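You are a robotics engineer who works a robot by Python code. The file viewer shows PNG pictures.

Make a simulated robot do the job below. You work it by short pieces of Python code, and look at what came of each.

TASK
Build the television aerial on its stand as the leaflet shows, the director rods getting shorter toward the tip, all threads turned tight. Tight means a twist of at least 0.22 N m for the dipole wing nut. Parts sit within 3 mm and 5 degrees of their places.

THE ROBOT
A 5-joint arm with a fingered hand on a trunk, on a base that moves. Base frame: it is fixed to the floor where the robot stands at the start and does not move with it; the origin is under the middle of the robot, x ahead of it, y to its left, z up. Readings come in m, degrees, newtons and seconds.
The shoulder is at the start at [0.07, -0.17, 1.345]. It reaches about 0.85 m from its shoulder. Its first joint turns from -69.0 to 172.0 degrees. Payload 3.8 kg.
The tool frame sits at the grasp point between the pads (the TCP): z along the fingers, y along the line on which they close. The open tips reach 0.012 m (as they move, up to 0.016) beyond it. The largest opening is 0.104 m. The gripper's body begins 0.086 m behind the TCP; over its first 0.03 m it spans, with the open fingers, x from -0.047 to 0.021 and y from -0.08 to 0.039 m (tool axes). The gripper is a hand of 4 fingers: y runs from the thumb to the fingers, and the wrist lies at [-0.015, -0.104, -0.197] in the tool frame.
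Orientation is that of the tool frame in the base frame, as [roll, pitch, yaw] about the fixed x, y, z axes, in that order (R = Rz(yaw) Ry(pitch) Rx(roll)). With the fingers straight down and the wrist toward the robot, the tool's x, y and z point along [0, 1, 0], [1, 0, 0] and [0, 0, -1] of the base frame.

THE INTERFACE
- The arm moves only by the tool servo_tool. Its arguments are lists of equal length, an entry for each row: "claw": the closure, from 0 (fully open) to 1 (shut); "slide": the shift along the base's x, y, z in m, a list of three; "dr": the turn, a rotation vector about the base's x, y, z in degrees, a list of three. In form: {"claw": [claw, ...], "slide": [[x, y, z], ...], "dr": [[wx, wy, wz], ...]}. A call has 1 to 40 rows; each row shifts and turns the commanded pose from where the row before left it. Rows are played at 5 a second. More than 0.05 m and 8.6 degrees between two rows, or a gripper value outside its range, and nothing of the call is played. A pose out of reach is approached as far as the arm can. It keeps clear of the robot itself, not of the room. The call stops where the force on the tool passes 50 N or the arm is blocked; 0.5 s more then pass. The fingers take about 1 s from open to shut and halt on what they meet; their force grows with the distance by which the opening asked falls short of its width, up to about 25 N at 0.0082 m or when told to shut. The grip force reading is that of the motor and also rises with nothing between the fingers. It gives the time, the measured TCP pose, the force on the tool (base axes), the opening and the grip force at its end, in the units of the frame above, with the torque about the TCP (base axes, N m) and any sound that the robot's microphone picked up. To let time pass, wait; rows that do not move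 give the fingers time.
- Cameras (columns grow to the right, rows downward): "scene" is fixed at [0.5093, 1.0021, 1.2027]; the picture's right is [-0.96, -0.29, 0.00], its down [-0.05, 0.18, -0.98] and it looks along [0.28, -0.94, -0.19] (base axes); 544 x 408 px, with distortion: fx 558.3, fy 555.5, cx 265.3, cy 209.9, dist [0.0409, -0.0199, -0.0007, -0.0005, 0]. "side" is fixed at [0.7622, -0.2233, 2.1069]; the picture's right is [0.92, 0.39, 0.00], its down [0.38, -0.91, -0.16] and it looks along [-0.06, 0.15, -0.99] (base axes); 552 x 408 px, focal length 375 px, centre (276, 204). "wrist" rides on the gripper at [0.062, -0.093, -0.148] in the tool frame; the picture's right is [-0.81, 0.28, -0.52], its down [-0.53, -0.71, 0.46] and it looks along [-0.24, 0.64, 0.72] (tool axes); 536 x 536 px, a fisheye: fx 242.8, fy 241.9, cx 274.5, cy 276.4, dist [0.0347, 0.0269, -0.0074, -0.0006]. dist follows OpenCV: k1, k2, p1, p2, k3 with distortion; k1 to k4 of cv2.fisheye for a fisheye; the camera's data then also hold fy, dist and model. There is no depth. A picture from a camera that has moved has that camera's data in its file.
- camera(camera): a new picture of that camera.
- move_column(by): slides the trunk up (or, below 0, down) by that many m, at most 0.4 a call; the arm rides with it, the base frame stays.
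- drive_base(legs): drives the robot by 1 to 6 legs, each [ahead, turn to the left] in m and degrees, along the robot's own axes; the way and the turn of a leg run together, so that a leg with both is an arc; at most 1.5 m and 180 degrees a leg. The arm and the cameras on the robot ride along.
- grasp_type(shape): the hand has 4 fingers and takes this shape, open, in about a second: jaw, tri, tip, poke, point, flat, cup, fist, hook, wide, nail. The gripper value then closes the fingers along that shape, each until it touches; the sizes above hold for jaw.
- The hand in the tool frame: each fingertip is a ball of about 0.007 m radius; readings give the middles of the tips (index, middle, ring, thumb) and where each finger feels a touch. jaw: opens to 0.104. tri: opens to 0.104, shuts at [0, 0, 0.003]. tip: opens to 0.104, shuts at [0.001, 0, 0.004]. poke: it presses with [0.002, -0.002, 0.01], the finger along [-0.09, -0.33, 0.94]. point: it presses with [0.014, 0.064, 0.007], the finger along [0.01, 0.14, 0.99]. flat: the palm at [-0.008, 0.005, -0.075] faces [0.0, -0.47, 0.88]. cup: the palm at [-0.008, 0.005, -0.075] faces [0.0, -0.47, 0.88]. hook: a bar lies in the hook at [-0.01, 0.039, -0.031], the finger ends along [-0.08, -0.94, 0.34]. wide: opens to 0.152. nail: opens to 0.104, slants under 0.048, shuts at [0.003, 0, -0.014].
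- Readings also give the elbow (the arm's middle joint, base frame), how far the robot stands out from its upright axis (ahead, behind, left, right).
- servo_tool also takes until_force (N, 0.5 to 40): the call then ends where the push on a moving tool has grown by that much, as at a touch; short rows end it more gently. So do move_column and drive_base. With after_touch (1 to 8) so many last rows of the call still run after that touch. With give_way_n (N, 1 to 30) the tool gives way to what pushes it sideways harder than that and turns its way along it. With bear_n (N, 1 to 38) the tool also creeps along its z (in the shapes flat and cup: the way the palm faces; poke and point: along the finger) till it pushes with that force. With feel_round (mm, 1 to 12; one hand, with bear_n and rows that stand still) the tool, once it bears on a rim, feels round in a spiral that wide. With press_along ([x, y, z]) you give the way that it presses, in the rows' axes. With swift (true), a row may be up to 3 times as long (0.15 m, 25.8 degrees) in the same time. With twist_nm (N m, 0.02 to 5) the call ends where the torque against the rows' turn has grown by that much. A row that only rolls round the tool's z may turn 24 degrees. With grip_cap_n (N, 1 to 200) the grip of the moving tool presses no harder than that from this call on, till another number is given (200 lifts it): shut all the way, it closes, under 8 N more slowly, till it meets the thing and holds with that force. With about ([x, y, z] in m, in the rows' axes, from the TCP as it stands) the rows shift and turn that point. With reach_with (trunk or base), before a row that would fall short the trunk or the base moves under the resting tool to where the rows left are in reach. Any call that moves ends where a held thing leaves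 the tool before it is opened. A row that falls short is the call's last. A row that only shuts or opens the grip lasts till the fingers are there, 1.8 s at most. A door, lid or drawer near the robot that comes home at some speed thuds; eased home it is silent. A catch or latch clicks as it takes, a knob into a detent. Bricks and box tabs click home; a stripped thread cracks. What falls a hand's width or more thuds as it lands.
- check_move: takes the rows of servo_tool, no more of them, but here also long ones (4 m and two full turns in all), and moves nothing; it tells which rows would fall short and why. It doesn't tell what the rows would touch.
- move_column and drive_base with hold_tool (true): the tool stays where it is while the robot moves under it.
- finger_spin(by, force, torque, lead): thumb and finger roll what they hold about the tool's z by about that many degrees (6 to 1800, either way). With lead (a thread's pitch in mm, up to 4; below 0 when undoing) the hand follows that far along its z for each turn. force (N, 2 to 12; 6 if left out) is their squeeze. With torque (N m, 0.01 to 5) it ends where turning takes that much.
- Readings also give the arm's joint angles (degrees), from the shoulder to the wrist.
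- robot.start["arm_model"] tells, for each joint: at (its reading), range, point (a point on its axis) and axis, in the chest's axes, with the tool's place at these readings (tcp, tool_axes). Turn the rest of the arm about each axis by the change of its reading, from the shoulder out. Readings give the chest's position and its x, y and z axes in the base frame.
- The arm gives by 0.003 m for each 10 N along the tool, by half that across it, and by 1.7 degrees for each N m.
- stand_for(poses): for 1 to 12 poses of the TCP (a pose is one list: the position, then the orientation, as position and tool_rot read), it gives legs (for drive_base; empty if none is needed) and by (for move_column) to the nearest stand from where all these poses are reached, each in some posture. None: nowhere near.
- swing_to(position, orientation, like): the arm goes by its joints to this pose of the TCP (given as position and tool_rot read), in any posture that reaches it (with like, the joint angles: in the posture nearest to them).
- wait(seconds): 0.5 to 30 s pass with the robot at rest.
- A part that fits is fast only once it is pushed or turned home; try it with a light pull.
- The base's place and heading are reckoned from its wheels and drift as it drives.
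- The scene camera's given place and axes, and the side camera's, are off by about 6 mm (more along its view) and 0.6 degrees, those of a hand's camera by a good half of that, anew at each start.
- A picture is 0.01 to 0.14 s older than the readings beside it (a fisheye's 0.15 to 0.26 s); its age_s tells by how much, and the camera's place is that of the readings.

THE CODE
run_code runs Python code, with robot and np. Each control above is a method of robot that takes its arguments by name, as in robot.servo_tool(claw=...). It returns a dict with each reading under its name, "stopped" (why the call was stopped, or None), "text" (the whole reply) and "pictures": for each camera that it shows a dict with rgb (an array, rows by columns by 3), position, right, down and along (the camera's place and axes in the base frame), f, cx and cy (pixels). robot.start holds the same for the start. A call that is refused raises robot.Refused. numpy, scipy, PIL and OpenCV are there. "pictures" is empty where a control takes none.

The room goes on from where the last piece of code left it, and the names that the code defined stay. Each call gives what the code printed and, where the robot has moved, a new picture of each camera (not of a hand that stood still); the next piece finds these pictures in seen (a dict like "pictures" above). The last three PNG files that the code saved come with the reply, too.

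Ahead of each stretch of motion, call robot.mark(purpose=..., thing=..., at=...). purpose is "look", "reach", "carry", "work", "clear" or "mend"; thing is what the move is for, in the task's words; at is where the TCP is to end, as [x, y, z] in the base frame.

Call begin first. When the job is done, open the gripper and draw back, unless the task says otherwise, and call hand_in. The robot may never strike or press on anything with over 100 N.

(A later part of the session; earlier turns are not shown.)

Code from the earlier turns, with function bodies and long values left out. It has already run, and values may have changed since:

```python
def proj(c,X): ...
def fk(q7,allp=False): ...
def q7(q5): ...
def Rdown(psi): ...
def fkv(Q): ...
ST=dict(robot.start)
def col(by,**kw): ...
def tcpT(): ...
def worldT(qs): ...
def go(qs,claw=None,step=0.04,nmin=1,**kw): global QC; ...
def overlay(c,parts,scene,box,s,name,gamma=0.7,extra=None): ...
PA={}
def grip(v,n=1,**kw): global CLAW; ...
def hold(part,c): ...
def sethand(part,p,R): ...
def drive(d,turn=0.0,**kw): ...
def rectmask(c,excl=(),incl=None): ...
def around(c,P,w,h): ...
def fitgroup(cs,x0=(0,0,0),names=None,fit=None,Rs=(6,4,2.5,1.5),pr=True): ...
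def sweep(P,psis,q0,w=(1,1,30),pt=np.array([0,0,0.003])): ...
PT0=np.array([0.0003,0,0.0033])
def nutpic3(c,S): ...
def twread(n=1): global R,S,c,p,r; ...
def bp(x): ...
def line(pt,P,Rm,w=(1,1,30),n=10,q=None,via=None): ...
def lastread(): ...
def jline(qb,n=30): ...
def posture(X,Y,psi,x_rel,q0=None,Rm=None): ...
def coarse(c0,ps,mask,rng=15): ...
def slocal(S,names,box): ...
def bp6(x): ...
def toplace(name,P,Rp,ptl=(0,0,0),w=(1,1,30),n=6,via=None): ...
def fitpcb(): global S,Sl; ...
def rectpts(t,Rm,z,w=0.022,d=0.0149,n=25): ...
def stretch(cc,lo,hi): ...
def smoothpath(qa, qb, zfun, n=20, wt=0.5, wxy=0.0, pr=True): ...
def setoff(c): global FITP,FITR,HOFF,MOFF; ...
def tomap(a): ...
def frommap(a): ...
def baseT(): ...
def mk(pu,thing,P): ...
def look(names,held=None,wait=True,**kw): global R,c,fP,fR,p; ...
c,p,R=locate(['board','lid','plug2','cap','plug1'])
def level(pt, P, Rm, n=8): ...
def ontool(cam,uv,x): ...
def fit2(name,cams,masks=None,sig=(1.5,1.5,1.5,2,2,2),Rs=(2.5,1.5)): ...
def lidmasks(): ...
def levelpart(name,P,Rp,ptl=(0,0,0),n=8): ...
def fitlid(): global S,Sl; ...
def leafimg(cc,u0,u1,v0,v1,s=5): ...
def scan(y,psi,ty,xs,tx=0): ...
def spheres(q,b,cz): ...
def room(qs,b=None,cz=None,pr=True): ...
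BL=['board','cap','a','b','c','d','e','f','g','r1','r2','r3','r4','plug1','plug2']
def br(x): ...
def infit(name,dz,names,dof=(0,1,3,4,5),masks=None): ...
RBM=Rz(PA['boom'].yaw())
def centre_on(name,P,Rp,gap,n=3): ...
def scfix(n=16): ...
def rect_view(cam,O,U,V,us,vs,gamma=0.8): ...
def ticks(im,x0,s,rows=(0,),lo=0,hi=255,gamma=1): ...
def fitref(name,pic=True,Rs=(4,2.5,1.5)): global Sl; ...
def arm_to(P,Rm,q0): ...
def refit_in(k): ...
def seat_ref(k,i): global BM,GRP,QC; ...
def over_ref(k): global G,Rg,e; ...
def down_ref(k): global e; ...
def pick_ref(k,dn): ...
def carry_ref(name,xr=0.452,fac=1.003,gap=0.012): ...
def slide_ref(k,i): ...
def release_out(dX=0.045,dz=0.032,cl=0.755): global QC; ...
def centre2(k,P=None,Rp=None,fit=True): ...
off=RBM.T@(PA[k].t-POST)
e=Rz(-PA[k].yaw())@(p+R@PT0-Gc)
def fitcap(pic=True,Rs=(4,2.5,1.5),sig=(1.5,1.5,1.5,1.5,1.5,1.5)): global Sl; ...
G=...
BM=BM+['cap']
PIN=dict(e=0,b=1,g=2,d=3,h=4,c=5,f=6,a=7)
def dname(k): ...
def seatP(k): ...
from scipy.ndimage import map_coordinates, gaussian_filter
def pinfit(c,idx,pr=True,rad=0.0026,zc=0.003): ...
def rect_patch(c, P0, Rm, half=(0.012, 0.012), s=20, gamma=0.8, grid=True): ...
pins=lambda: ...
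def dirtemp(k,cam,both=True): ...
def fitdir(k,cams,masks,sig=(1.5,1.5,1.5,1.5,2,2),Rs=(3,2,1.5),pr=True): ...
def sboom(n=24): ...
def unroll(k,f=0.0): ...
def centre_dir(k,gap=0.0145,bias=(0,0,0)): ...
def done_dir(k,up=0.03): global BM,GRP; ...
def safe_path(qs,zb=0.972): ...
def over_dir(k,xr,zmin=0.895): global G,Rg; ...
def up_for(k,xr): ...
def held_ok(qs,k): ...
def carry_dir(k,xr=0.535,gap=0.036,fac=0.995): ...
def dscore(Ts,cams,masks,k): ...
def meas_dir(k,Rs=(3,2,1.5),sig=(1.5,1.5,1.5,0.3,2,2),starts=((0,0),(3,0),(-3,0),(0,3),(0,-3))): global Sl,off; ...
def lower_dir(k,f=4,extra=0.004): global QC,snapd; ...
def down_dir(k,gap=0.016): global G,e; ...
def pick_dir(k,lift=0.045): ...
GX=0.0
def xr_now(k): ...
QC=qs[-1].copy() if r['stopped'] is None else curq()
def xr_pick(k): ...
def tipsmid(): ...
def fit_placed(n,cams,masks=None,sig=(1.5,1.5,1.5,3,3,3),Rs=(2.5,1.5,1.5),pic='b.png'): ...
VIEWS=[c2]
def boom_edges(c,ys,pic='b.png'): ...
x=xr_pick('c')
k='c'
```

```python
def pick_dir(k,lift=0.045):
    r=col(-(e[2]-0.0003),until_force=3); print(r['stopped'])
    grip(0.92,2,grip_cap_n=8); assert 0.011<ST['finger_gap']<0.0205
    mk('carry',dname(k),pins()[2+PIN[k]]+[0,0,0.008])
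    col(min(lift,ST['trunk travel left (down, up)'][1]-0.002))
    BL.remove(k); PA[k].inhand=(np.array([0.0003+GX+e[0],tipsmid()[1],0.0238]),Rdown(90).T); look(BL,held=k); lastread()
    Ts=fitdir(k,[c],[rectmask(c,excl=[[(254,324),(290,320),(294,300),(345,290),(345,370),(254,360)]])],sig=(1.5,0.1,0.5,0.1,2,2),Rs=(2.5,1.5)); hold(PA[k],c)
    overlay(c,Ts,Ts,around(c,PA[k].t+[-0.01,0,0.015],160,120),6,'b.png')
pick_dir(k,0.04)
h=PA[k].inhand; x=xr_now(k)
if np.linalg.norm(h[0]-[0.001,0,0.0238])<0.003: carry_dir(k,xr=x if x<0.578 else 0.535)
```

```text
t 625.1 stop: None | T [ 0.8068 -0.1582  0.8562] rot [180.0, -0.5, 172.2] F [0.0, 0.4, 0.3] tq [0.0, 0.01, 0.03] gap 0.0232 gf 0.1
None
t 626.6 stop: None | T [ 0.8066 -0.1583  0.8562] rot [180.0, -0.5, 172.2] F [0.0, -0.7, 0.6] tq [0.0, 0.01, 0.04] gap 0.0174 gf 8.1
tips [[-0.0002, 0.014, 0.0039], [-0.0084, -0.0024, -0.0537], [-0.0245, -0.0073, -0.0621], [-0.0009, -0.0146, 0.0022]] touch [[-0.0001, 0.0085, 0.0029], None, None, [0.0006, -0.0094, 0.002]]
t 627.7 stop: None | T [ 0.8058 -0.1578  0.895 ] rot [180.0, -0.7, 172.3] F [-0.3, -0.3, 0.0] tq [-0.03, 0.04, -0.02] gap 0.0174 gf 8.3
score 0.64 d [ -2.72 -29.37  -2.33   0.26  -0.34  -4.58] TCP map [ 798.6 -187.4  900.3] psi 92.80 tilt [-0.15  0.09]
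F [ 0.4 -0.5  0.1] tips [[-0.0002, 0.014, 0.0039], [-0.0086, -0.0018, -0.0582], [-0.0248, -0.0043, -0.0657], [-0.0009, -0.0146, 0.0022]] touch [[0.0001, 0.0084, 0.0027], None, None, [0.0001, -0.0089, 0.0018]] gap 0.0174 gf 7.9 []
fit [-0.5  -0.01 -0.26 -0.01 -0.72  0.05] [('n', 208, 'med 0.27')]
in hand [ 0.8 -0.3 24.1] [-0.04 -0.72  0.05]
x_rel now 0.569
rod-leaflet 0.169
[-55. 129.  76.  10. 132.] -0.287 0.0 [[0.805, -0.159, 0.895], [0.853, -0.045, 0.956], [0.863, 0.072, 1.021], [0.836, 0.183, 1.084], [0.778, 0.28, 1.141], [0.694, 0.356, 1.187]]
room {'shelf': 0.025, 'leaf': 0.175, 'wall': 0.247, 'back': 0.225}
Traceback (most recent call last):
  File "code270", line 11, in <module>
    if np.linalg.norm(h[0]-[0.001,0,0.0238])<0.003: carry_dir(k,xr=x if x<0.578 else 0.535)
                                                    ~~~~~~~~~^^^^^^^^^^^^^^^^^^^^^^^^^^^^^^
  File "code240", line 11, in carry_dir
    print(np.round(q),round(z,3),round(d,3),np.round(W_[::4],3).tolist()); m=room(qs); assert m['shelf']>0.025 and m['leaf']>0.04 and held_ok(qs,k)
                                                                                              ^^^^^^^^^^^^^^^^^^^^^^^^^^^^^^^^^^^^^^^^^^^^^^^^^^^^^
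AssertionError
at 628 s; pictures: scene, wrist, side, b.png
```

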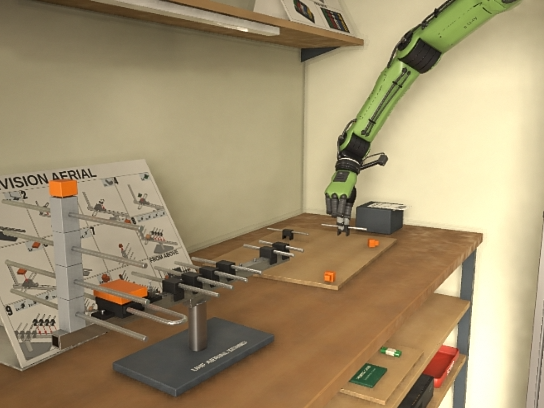

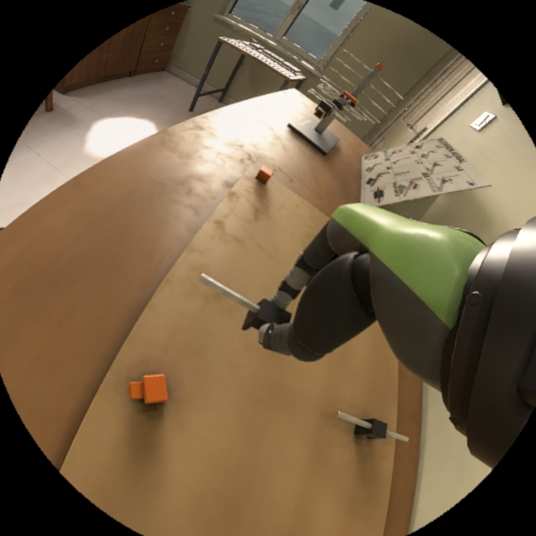

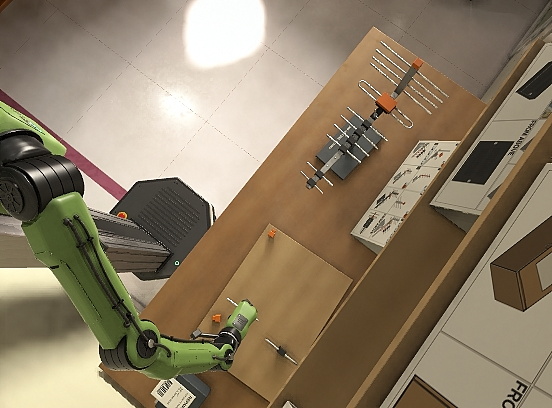

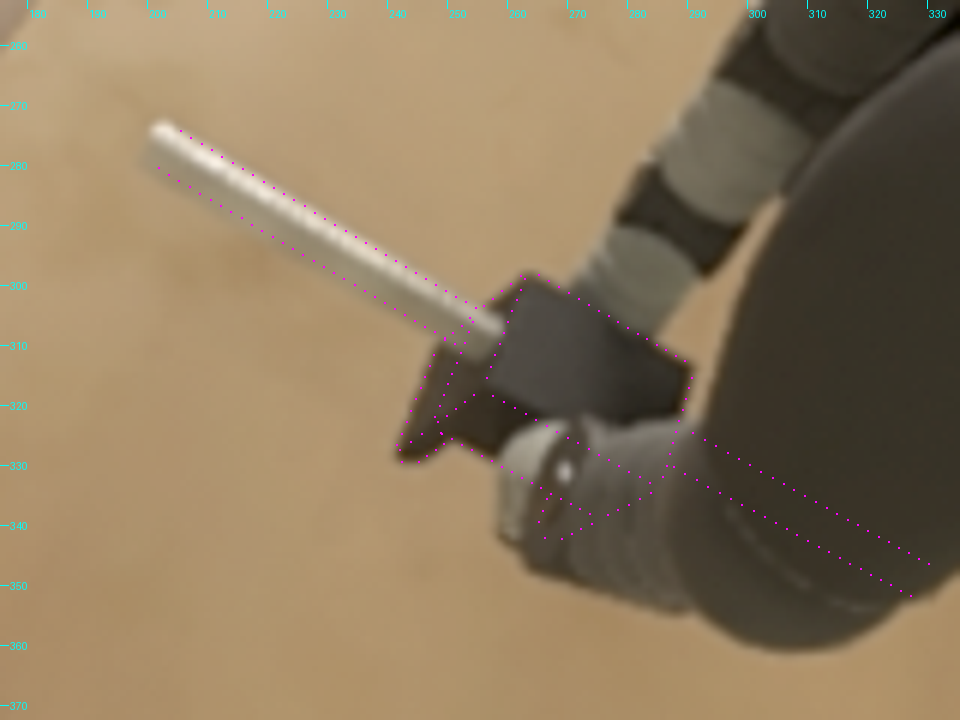

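```python
def carry_dir(k,xr=0.535,gap=0.036,fac=0.995):
    PA[k].inhand=(PA[k].inhand[0],Rdown(90).T)
    h=PA[k].inhand; Rt=RBM@h[1].T; T=seatP(k)-Rt@h[0]
    q,z,d,xy=posture(T[0],T[1],0,xr,q0=[-54,120,80,6,124],Rm=Rt); qs=jline(q,20); W_=worldT(qs)
    z0=fk(q7(QC))[0][2]
    if W_[:,2].min()<W_[0,2]-0.003 or not held_ok(qs,k): qs=smoothpath(QC,q,lambda t:z0+(z-z0)*min(1,t/0.75)-0.002,pr=False)
    elif room(qs)['shelf']<0.035: qs=smoothpath(QC,q,lambda t:z0-0.002,wxy=0.1,pr=False)
    W_=worldT(qs); print(np.round(q),round(z,3),round(d,3),np.round(W_[::4],3).tolist(),'lean',np.round(np.degrees(np.arccos(-fkv(qs)[1][:,2,2])).max(),1)); m=room(qs); assert m['shelf']>0.025 and m['leaf']>0.04 and held_ok(qs,k)
    r=go(qs,step=0.035); assert r['stopped'] is None
    need=T[2]+gap-tomap(tcpT())[2]; print('need',round(need,3))
    if need>0.004: col(need)
    if abs(d)>0.012: drive(d*fac)
    if need<-0.015: col(need)
    look(BM,held=k); meas_dir(k,sig=(1.5,1.5,1.5,0.3,2,2))
carry_dir(k,xr=x)
```

```text
rod-leaflet 0.169
room {'shelf': 0.025, 'leaf': 0.175, 'wall': 0.247, 'back': 0.225}
code271:8: RuntimeWarning: invalid value encountered in arccos
  W_=worldT(qs); print(np.round(q),round(z,3),round(d,3),np.round(W_[::4],3).tolist(),'lean',np.round(np.degrees(np.arccos(-fkv(qs)[1][:,2,2])).max(),1)); m=room(qs); assert m['shelf']>0.025 and m['leaf']>0.04 and held_ok(qs,k)
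[-55. 129.  76.  10. 132.] -0.287 0.0 [[0.805, -0.159, 0.895], [0.797, -0.049, 0.944], [0.773, 0.06, 0.996], [0.747, 0.167, 1.059], [0.725, 0.263, 1.125], [0.694, 0.356, 1.187]] lean nan
room {'shelf': 0.076, 'leaf': 0.242, 'wall': 0.247, 'back': 0.271}
rod-leaflet 0.24
centred by [ 0.2  0.4 -0.3]
t 632.6 stop: None | T [0.6953 0.3573 1.1867] rot [-180.0, 0.1, 165.1] F [0.1, 0.2, 0.0] tq [0.01, -0.03, 0.0] gap 0.0174 gf 7.7
need -0.199
t 635.5 stop: None | T [0.6937 0.3566 0.9875] rot [-179.8, 0.4, 165.2] F [0.3, 0.2, -0.4] tq [0.0, 0.01, -0.02] gap 0.0174 gf 7.9
score 0.50 d [ 42.52 -22.42  -1.32  -0.37  -0.43  -4.45] TCP map [732.3 334.7 993.1] psi 85.65 tilt [ 0.82 -0.64]
in hand [ 0.4  0.4 25. ] [-0.04 -0.32  0.44]
score 200 hole vs pin [ 3.97  1.25 35.85] legs [ 4.22  1.12 35.85] rot [-0.62 -1.18  0.52]
at 636 s; pictures: scene, wrist, side, a.png
```

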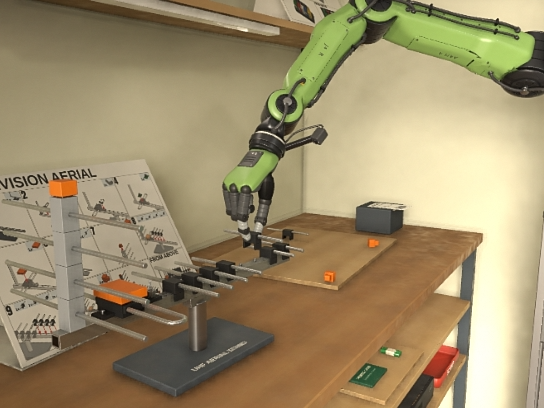

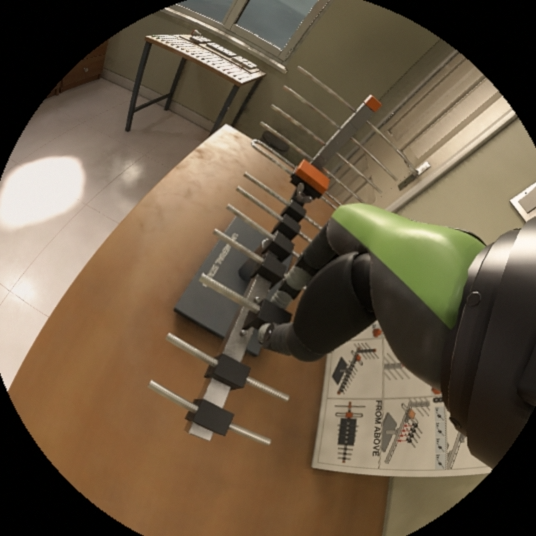

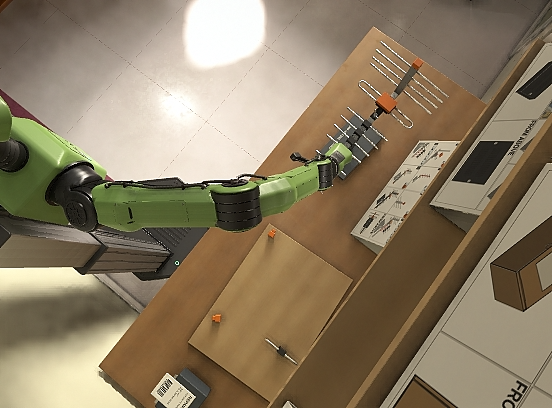

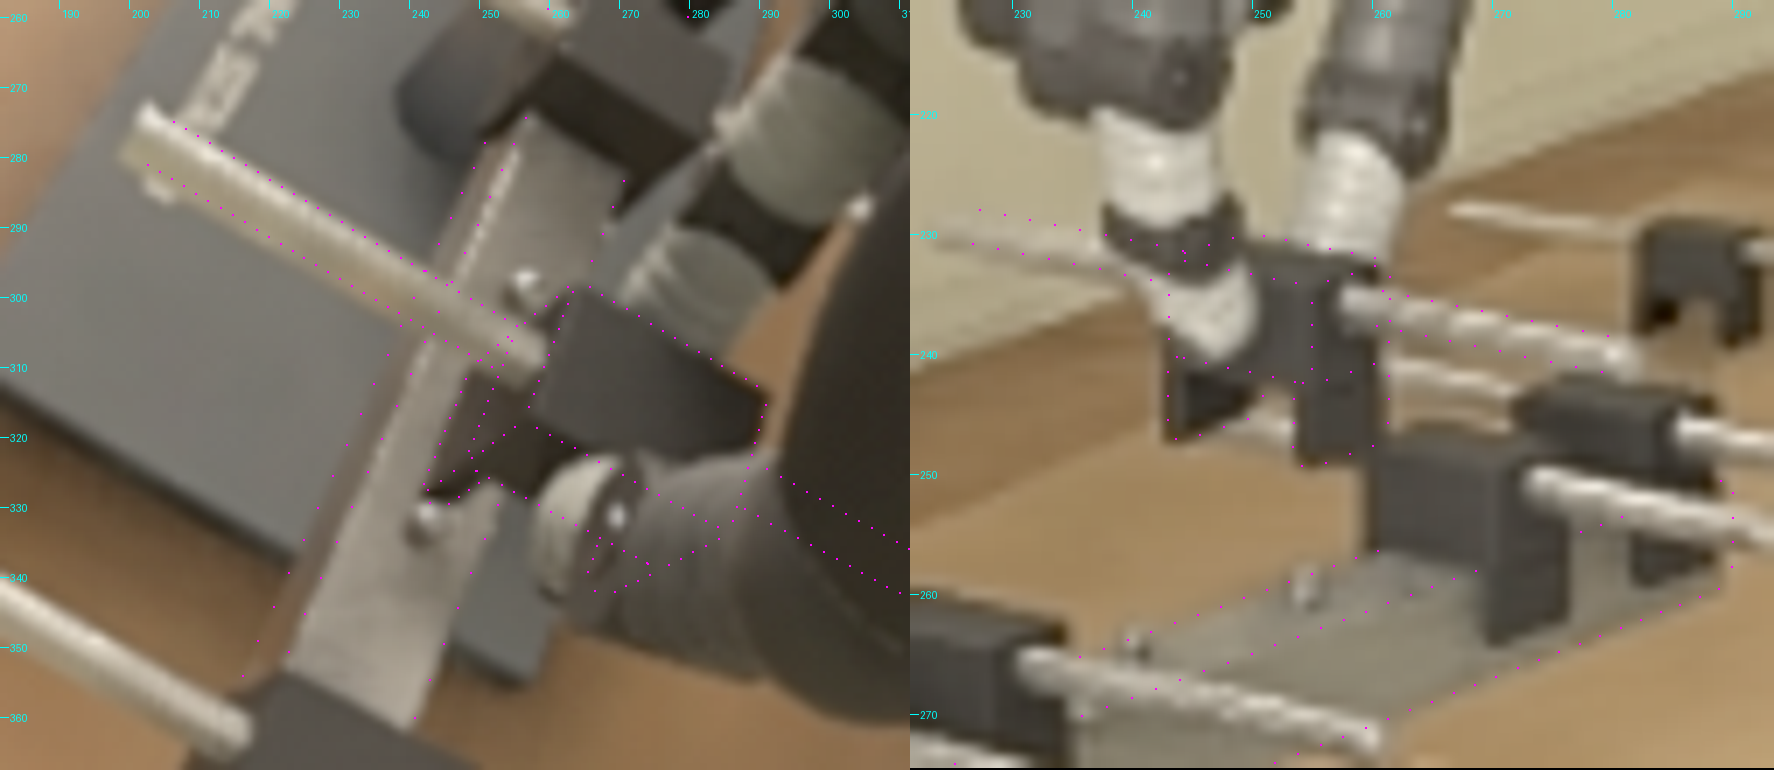

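```python
VIEWS.append(c); unroll(k); centre_dir(k,bias=(0.3,0,0))
```

```text
in hand [ 0.4  0.6 25. ] [ 0.58 -0.32  0.44]
gap after 37.3 [ 0.6 -0.4  0.5  0.3  0.7]
t 636.7 stop: None | T [0.6914 0.3562 0.9887] rot [-180.0, -1.2, 164.6] F [0.4, -1.0, 0.4] tq [0.04, 0.04, 0.0] gap 0.0174 gf 8.5
t 637.6 stop: None | T [0.6909 0.3553 0.9657] rot [-180.0, -1.2, 164.6] F [-0.2, 0.0, 0.2] tq [0.03, 0.01, 0.01] gap 0.0151 gf 8.2
score 0.51 d [ 41.71 -20.52  -1.01  -0.47  -0.3   -4.68] TCP map [728.6 334.1 972.1] psi 85.05 tilt [-0.68 -0.48]
in hand [ 0.6  0.  26.2] [-1.25  0.12  2.29]
score 210 hole vs pin [-0.06  0.12 13.63] legs [-0.21 -0.25 13.63] rot [-1.76  0.78  1.76]
at 638 s; pictures: scene, wrist, side, a.png
```

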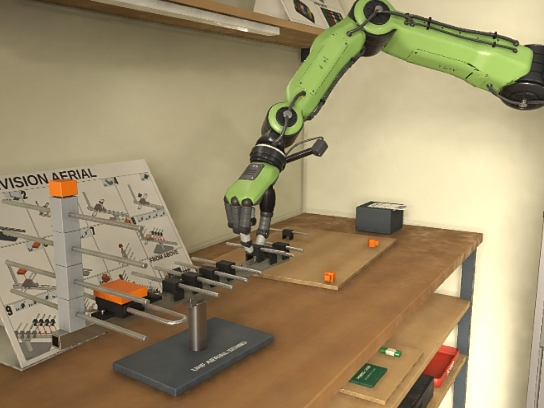

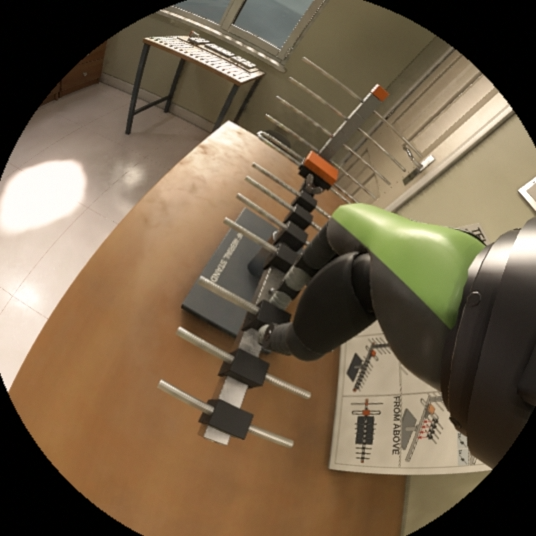

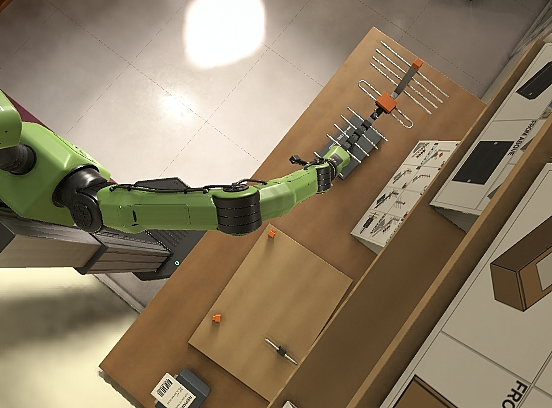

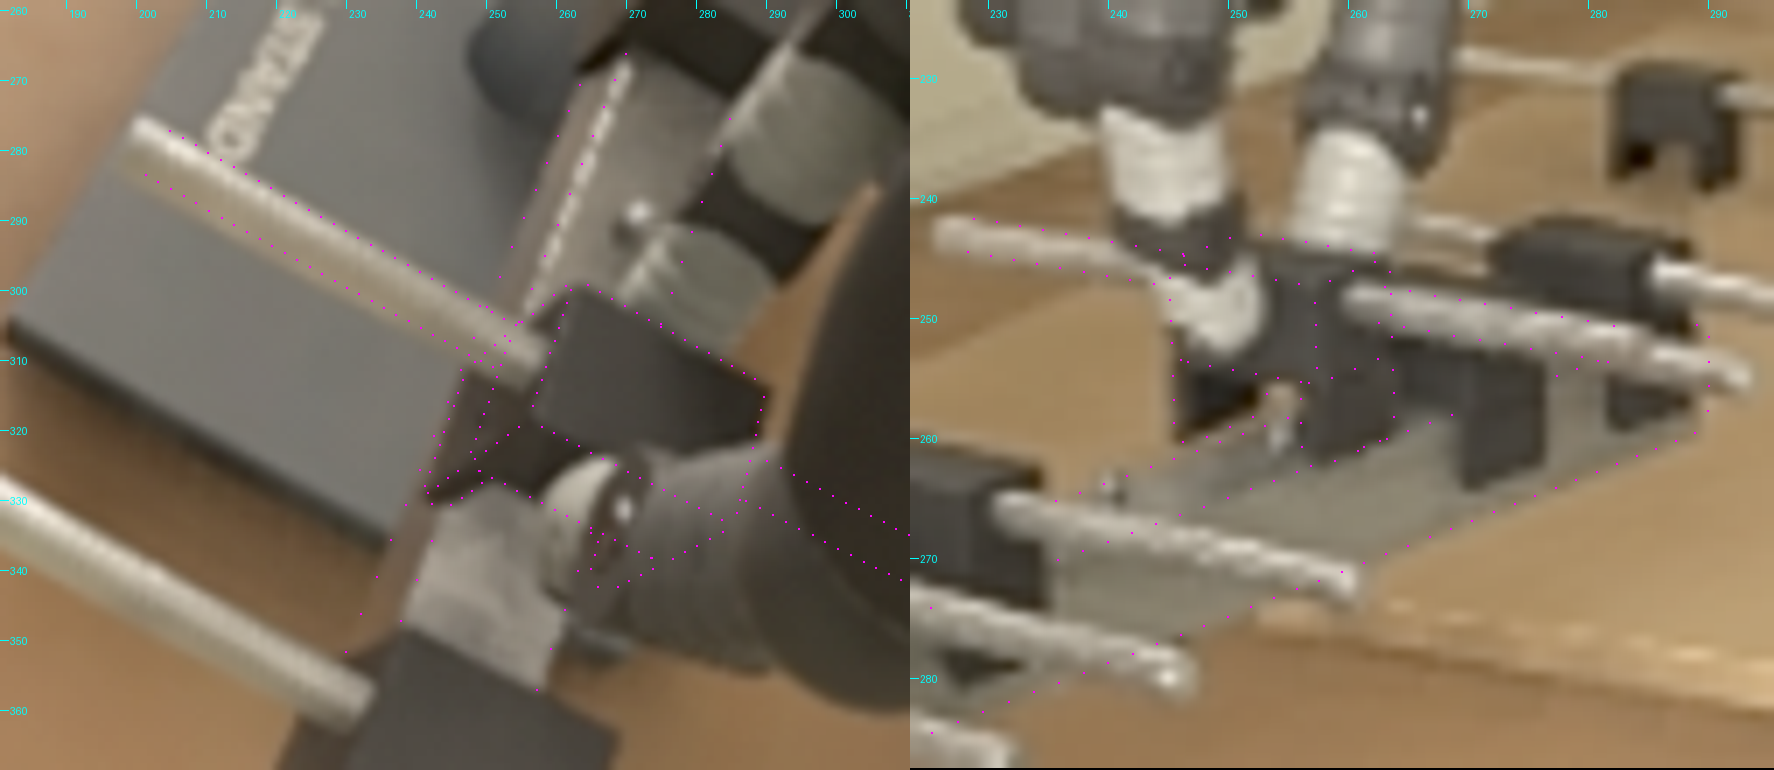

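```python
VIEWS.append(c); lower_dir(k,f=3)
```

```text
t 639.9 stop: the force on the tool changed by as much as was asked; the commanded pose is now the measured one | T [0.6916 0.3551 0.9522] rot [179.9, -1.2, 164.7] F [-0.6, -1.0, 2.7] tq [0.01, -0.01, 0.03] gap 0.0156 gf 8.0
down 13.199999999999989
F [-0.3 -1.1  2.7] tips [[0.0013, 0.0134, 0.0039], [-0.0086, -0.0018, -0.0582], [-0.0248, -0.0043, -0.0657], [0.0013, -0.0156, 0.0021]] touch [[0.0012, 0.0077, 0.0036], None, None, [0.0013, -0.01, 0.0025]] gap 0.0156 gf 8.0 ['heard: snap']
score 0.52 d [ 41.8  -21.43  -1.56  -0.61  -0.45  -4.79] TCP map [728.8 334.3 959. ] psi 85.02 tilt [-0.57 -0.4 ]
in hand [ 0.7 -0.1 25.1] [-0.28 -0.63  0.22]
score 202 hole vs pin [-0.17  0.1   1.68] legs [-0.16 -0.05  1.68] rot [-0.73 -0.09 -0.34]
at 640 s; pictures: scene, wrist, side, a.png
```

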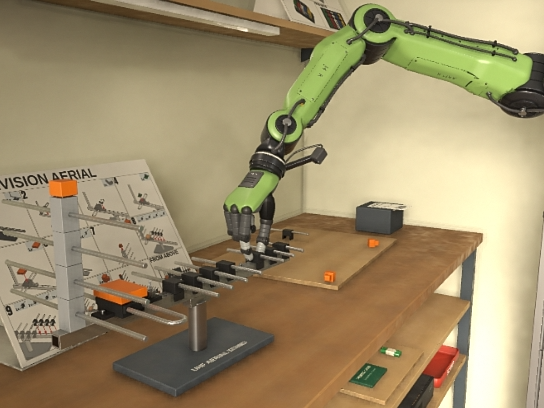

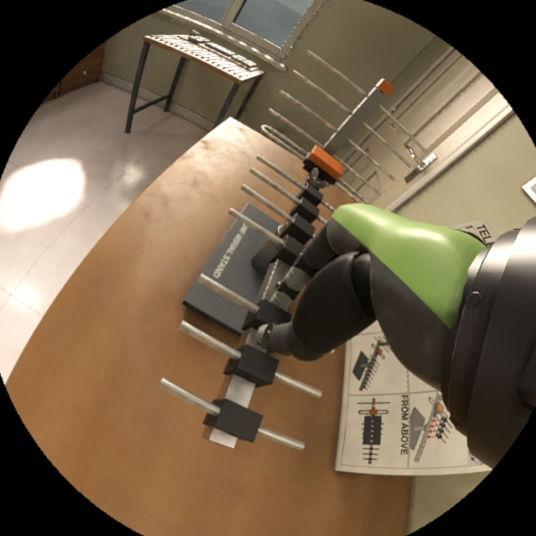

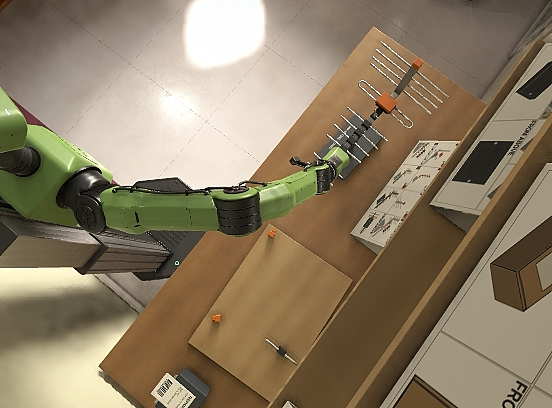

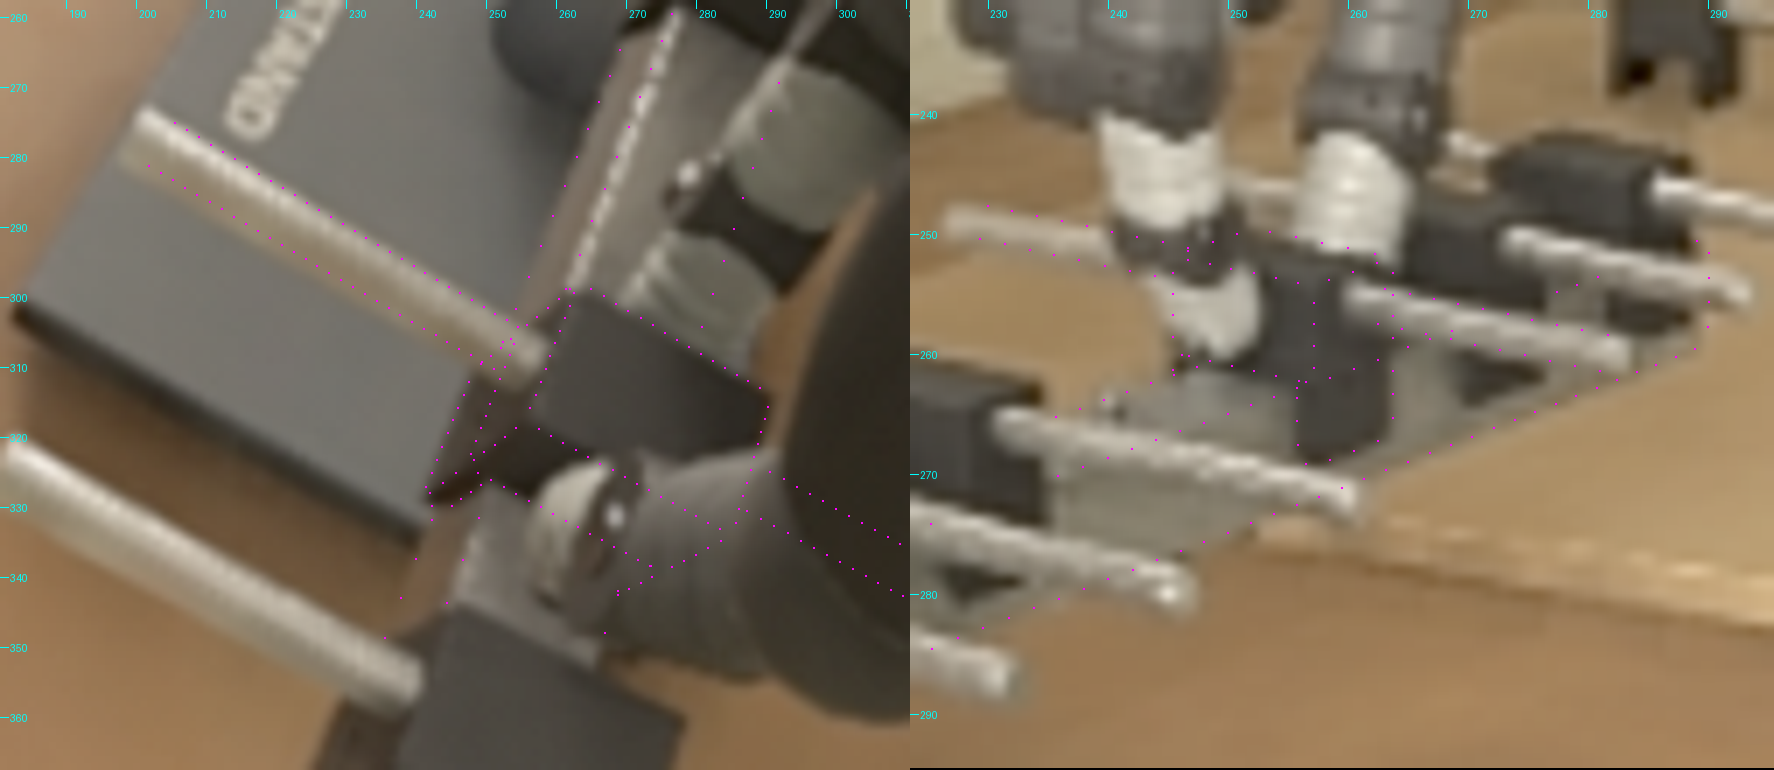

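```python
assert snapd
VIEWS.append(c); done_dir('c',up_for('h',0.075))
k='h'; DZ=0.0217; over_dir(k,0.075)
if np.abs((p+R@PT0-G)[:2]).max()<0.015: down_dir(k)
```

```text
t 640.7 stop: None | T [0.6921 0.3556 0.9517] rot [-180.0, -1.2, 164.7] F [0.9, -0.3, 0.0] tq [0.02, -0.03, -0.02] gap 0.0197 gf 0.0
tips [[0.0014, 0.0152, 0.0039], [-0.0086, -0.0018, -0.0582], [-0.0248, -0.0043, -0.0657], [0.0008, -0.0186, 0.0026]] touch None
t 641.8 stop: None | T [0.6912 0.3559 0.9808] rot [-179.9, -1.1, 164.5] F [0.0, 0.0, -0.5] tq [-0.01, -0.01, 0.01] gap 0.0221 gf 0.1
shift px (post top, stand plate, boom tip, box) [[0.06, -0.01], [-0.08, 0.04], [0.16, 0.1], [0.26, 0.19]]
t 643.1 stop: None | T [0.6981 0.294  0.9829] rot [180.0, -1.2, 164.4] F [-0.4, -0.3, -0.2] tq [0.01, 0.02, 0.02] gap 0.0221 gf 0.1
base T [ 0.2443 -0.3117  1.266 ] heading 94.52
room {'shelf': 0.088, 'leaf': 0.091, 'wall': 0.248, 'back': 0.111}
[-53.  74.  13.  77.  73.] [[0.698, 0.295, 0.984], [0.796, 0.251, 0.982], [0.883, 0.176, 0.973], [0.948, 0.075, 0.956], [0.985, -0.045, 0.936], [0.987, -0.173, 0.916]]
centred by [ 0.6 -0.  -0.3]
t 647.3 stop: None | T [ 0.9884 -0.1724  0.9129] rot [180.0, 0.2, 170.4] F [-0.1, -0.4, -0.5] tq [-0.02, -0.05, -0.02] gap 0.0236 gf 0.1
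score 0.76 d [ -4.18 -45.19   0.06   0.05  -0.17  -4.68] TCP map [ 979.1 -216.6  920. ] psi 90.87 tilt [ 0.39 -0.04]
fit [-0.14 -0.11  0.46] h t=[ 978.9 -217.3  835.8] rpy=[0.   0.   1.25] n 144 / 157 med 0.18 in 0.74
err [-0.1  0.8 59.2]
F [-0.  -0.1 -0.5] tips [[0.0002, 0.0182, 0.0043], [-0.0076, -0.0042, -0.047], [-0.0245, -0.007, -0.055], [0.0004, -0.0187, 0.0023]] touch None gap 0.0236 gf 0.0 []
t 649.0 stop: None | T [ 0.9881 -0.1707  0.8716] rot [-179.9, 0.2, 170.4] F [-0.1, 0.9, 0.2] tq [-0.02, 0.0, -0.02] gap 0.0236 gf 0.1
score 0.64 d [ -4.13 -45.28  -0.8    0.08  -0.2   -4.63] TCP map [ 979.1 -216.4  876.9] psi 90.83 tilt [ 0.4  -0.07]
err [-0.   1.  16.1] dpsi -0.42
at 649 s; pictures: scene, wrist, side, a.png
```

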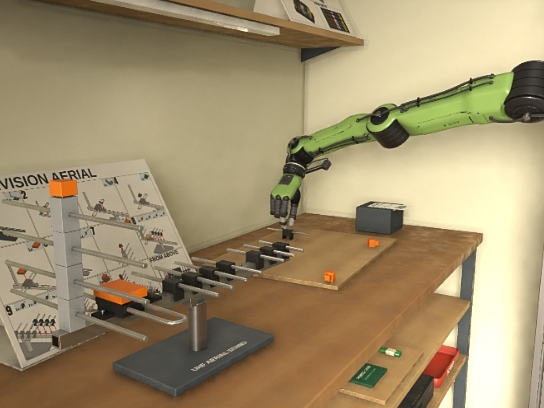

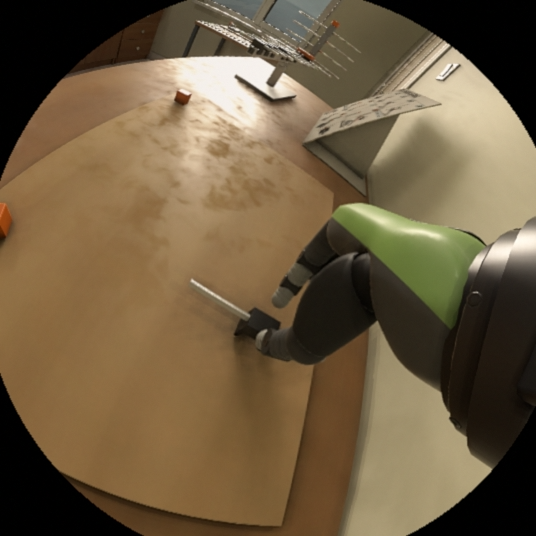

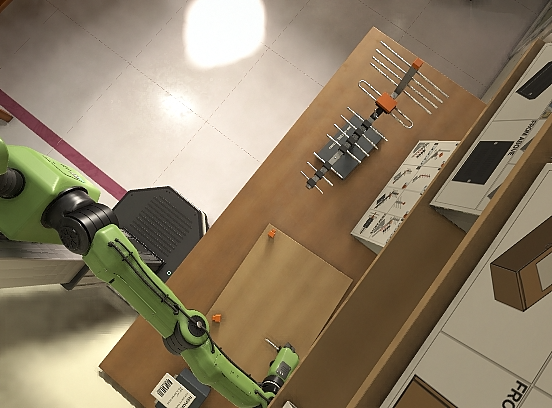

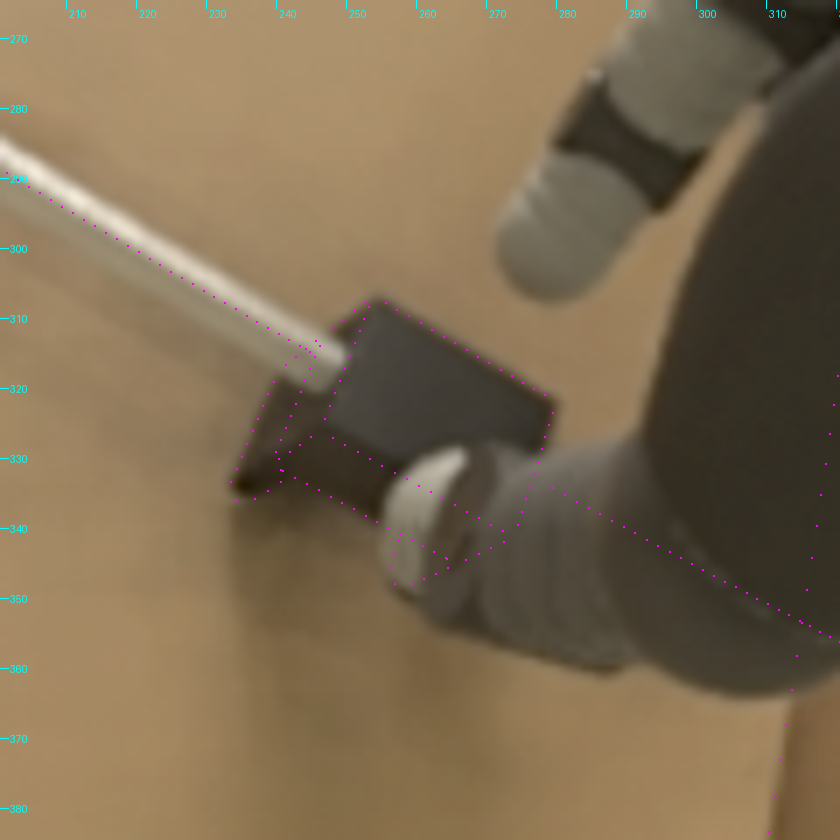

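```python
pick_dir(k,1.314-(ST['chest position'][2]-e[2]))
h=PA[k].inhand
if np.linalg.norm(h[0]-[0.001,0,0.0245])<0.003: carry_dir(k,xr=0.535)
```

```text
t 651.0 stop: None | T [ 0.9882 -0.1706  0.8554] rot [-179.9, 0.1, 170.4] F [0.7, 0.1, 0.2] tq [0.01, -0.02, 0.01] gap 0.0236 gf 0.1
None
t 652.1 stop: None | T [ 0.9878 -0.1706  0.8553] rot [-179.9, 0.1, 170.4] F [0.2, 0.2, 0.2] tq [-0.02, -0.01, 0.0] gap 0.0172 gf 8.0
tips [[0.0005, 0.0148, 0.0045], [-0.0086, -0.0041, -0.05], [-0.0253, -0.008, -0.0591], [-0.0003, -0.013, 0.0016]] touch [[-0.0012, 0.0089, 0.0025], None, None, [-0.0002, -0.0084, 0.0026]]
t 653.9 stop: None | T [ 0.9877 -0.1714  0.9596] rot [179.9, -0.1, 170.5] F [1.0, 0.6, -0.6] tq [0.01, 0.01, -0.03] gap 0.0176 gf 8.0
score 0.76 d [ -3.69 -44.96  -0.13   0.14  -0.16  -4.67] TCP map [ 979.1 -217.   966.1] psi 90.90 tilt [0.23 0.01]
F [ 0.3  0.4 -0.3] tips [[0.0007, 0.0148, 0.0042], [-0.0078, -0.0032, -0.0579], [-0.0247, -0.0048, -0.0661], [-0.0003, -0.013, 0.0016]] touch [[0.0012, 0.0098, 0.0037], None, None, [0.0, -0.008, 0.0028]] gap 0.0176 gf 8.4 []
fit [-2.98 -5.14  7.21  0.02 -1.11 -0.9 ] [('n', 229, 'med 0.31')]
in hand [ 2.9 -4.2 16.6] [ 0.01 -1.11 -0.9 ]
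at 654 s; pictures: scene, wrist, side, b.png
```

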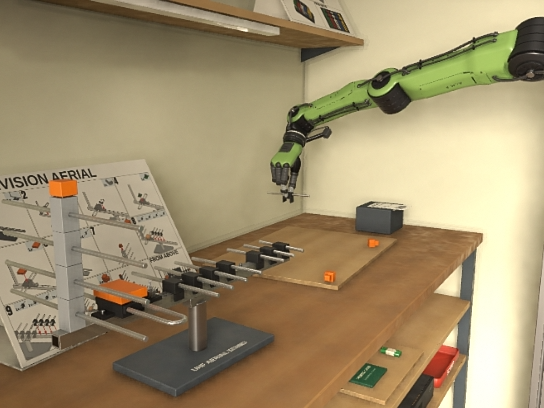

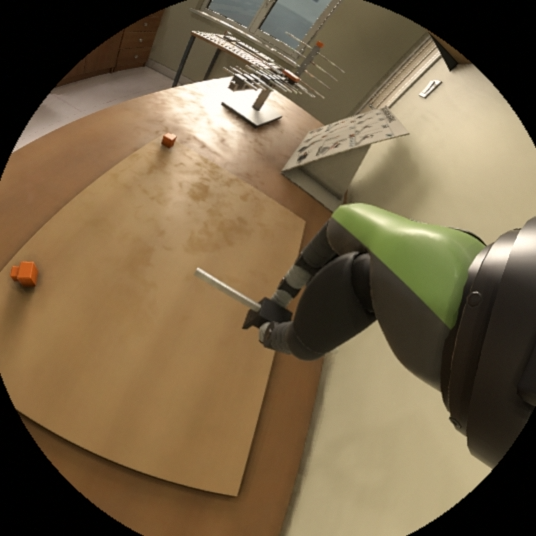

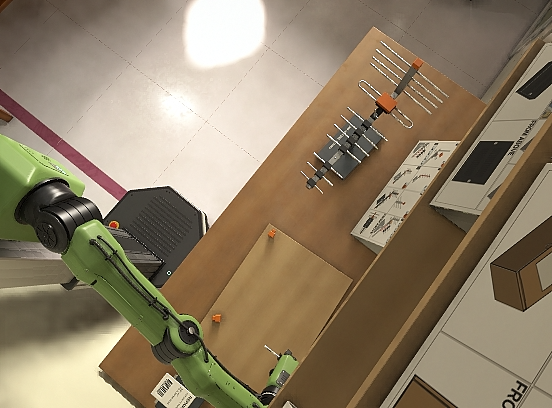

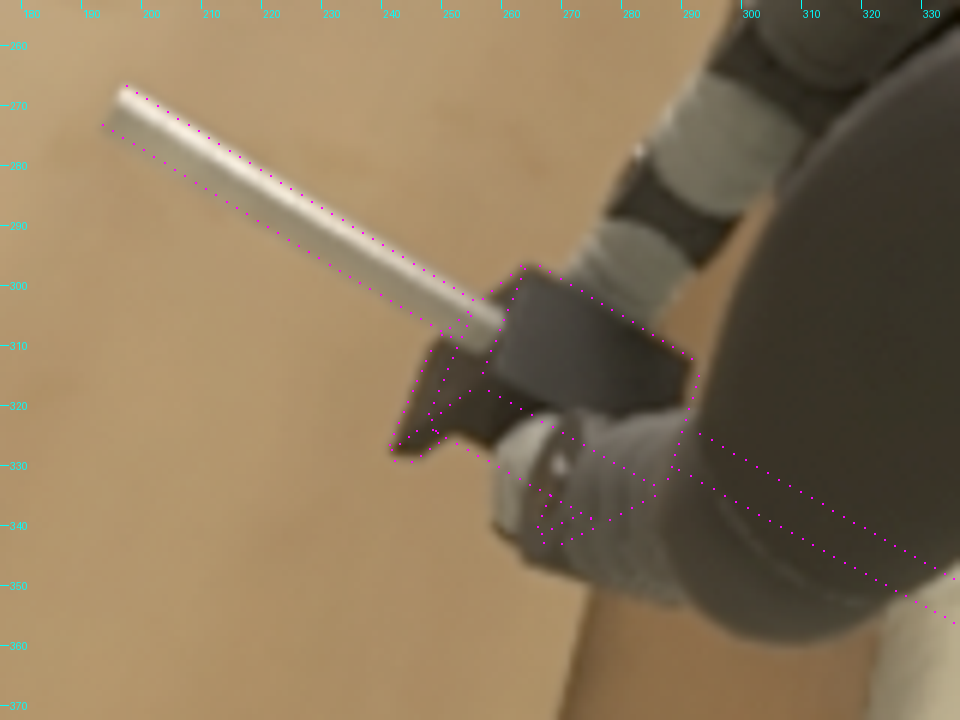

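```python
PA[k].inhand=(np.array([0.0006,tipsmid()[1],0.0245]),Rdown(90).T); sethand(PA[k],p,R)
carry_dir(k,xr=0.535)
```

```text
rod-leaflet 0.107
room {'shelf': 0.065, 'leaf': 0.112, 'wall': 0.248, 'back': 0.114}
[-55. 123.  82.   5. 127.] -0.318 0.133 [[0.988, -0.172, 0.959], [0.983, -0.049, 0.969], [0.946, 0.064, 0.979], [0.882, 0.158, 0.988], [0.798, 0.226, 0.992], [0.704, 0.263, 0.992]] lean nan
room {'shelf': 0.065, 'leaf': 0.112, 'wall': 0.248, 'back': 0.114}
rod-leaflet 0.107
centred by [-0.7  0.3 -0.2]
t 658.8 stop: None | T [0.7025 0.2634 0.9926] rot [-179.8, 0.1, 164.6] F [-0.9, 0.5, 0.0] tq [0.02, -0.04, 0.03] gap 0.0167 gf 8.9
joints off plan [-0.5208  0.4635  0.0851 -0.4015  0.6833]
need -0.006
t 660.2 stop: None | T [0.6913 0.3913 0.9937] rot [-179.9, 0.1, 164.8] F [-0.4, 0.3, -0.1] tq [0.07, -0.02, -0.01] gap 0.0168 gf 7.8
base T [ 0.2333 -0.1828  1.3146] heading 94.66
score 0.50 d [ 45.89 -21.44  -2.06  -0.39  -0.38  -4.54] TCP map [732.7 371.5 997.7] psi 85.42 tilt [ 0.53 -0.69]
in hand [ 1.3 -0.1 22.7] [-0.5   0.35 -0.24]
score 215 hole vs pin [ 0.66 -0.53 42.73] legs [ 0.71 -0.77 42.73] rot [-1.15 -0.24 -0.39]
at 661 s; pictures: scene, wrist, side, a.png
```

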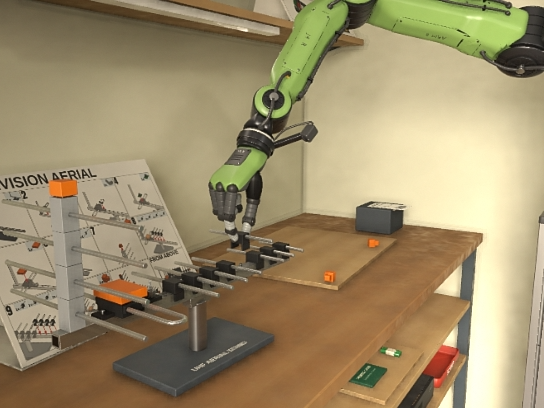

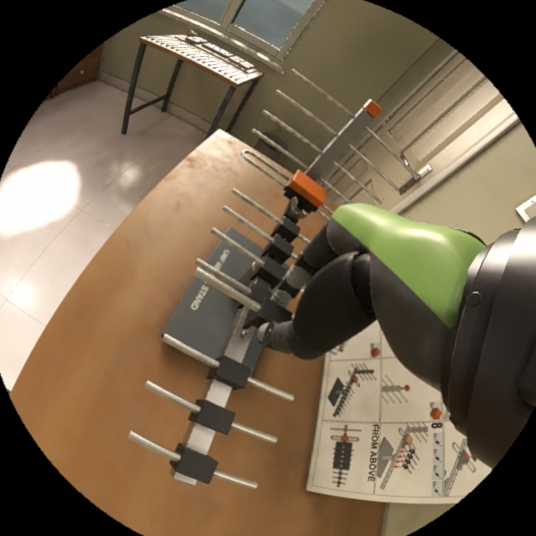

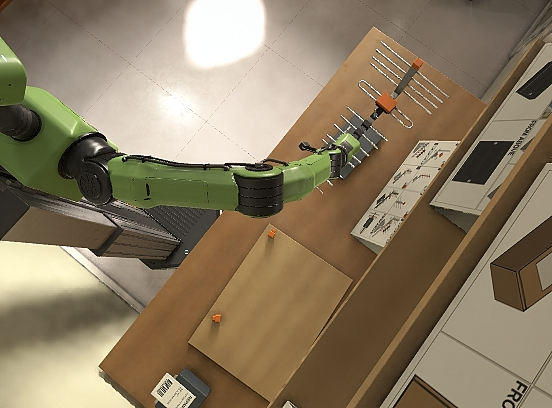

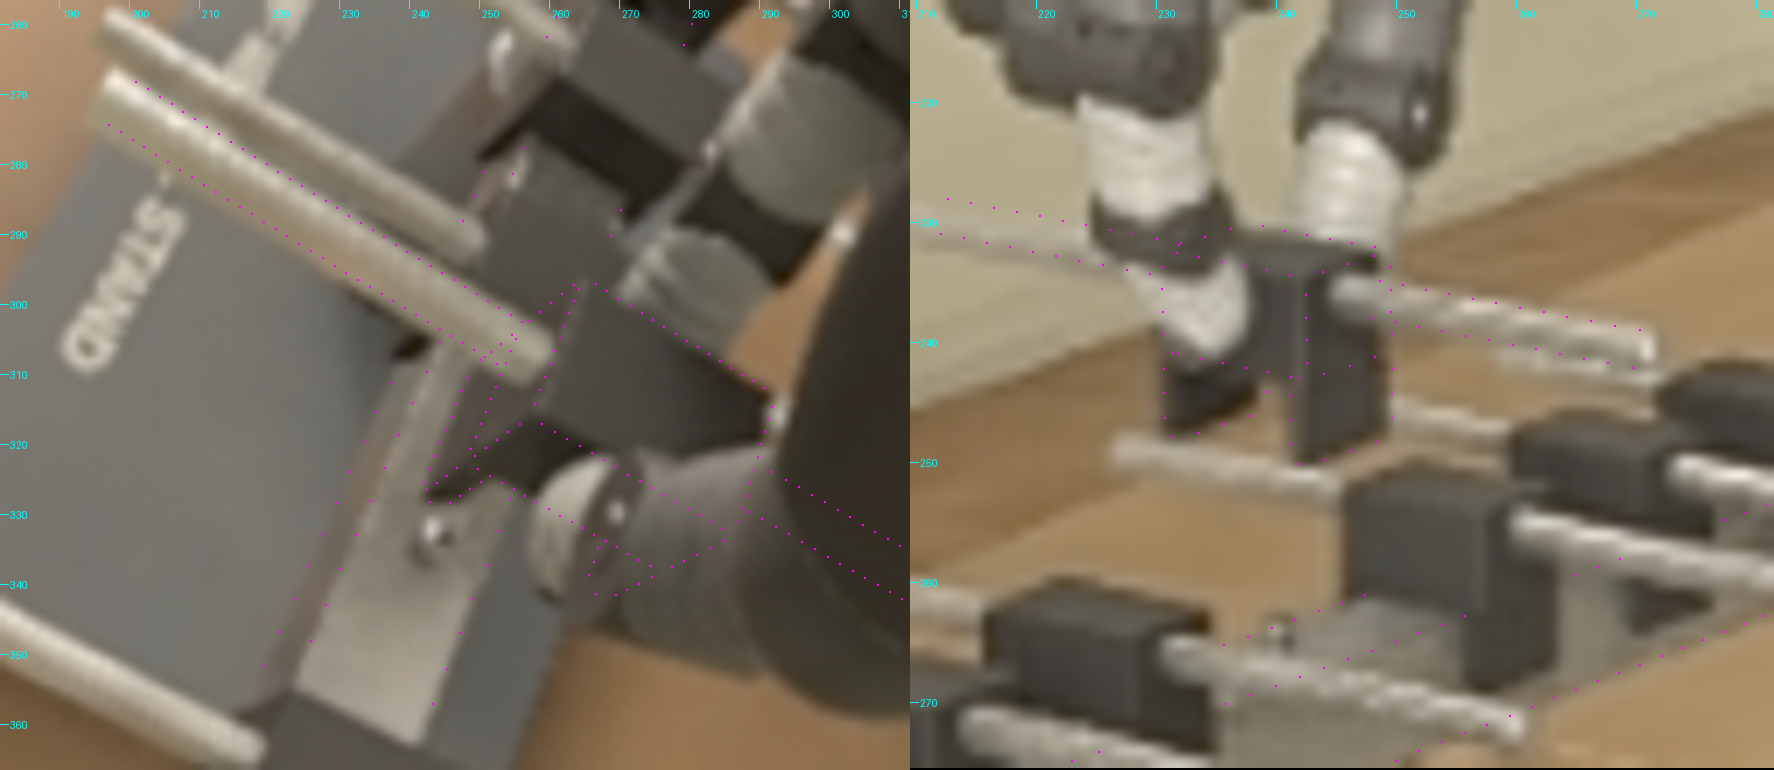

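```python
VIEWS.append(c); unroll(k); col(-(off[2]-0.0145)); look(BM,held=k); meas_dir(k); boom_edges(c,[(-290,-283),(-328,-320)])
```

```text
in hand [ 1.3  0.1 22.7] [ 0.64  0.35 -0.24]
t 661.8 stop: None | T [0.6901 0.3934 0.966 ] rot [-179.6, 0.3, 164.8] F [0.3, 0.0, 0.0] tq [0.02, 0.02, -0.02] gap 0.0168 gf 8.2
score 0.48 d [ 46.59 -24.23  -1.22  -0.35  -0.35  -4.54] TCP map [732.9 370.6 970.3] psi 85.36 tilt [ 0.58 -0.71]
in hand [ 1.1  0.6 24.2] [-2.08  0.91  0.54]
score 213 hole vs pin [ 1.38 -0.34 13.84] legs [ 1.32 -0.91 13.86] rot [-2.74  0.28  0.32]
y -290 -283 edges -8.90 8.90 centre -0.00
y -328 -320 edges -8.60 8.80 centre 0.10
at 662 s; pictures: scene, wrist, side, a.png
```

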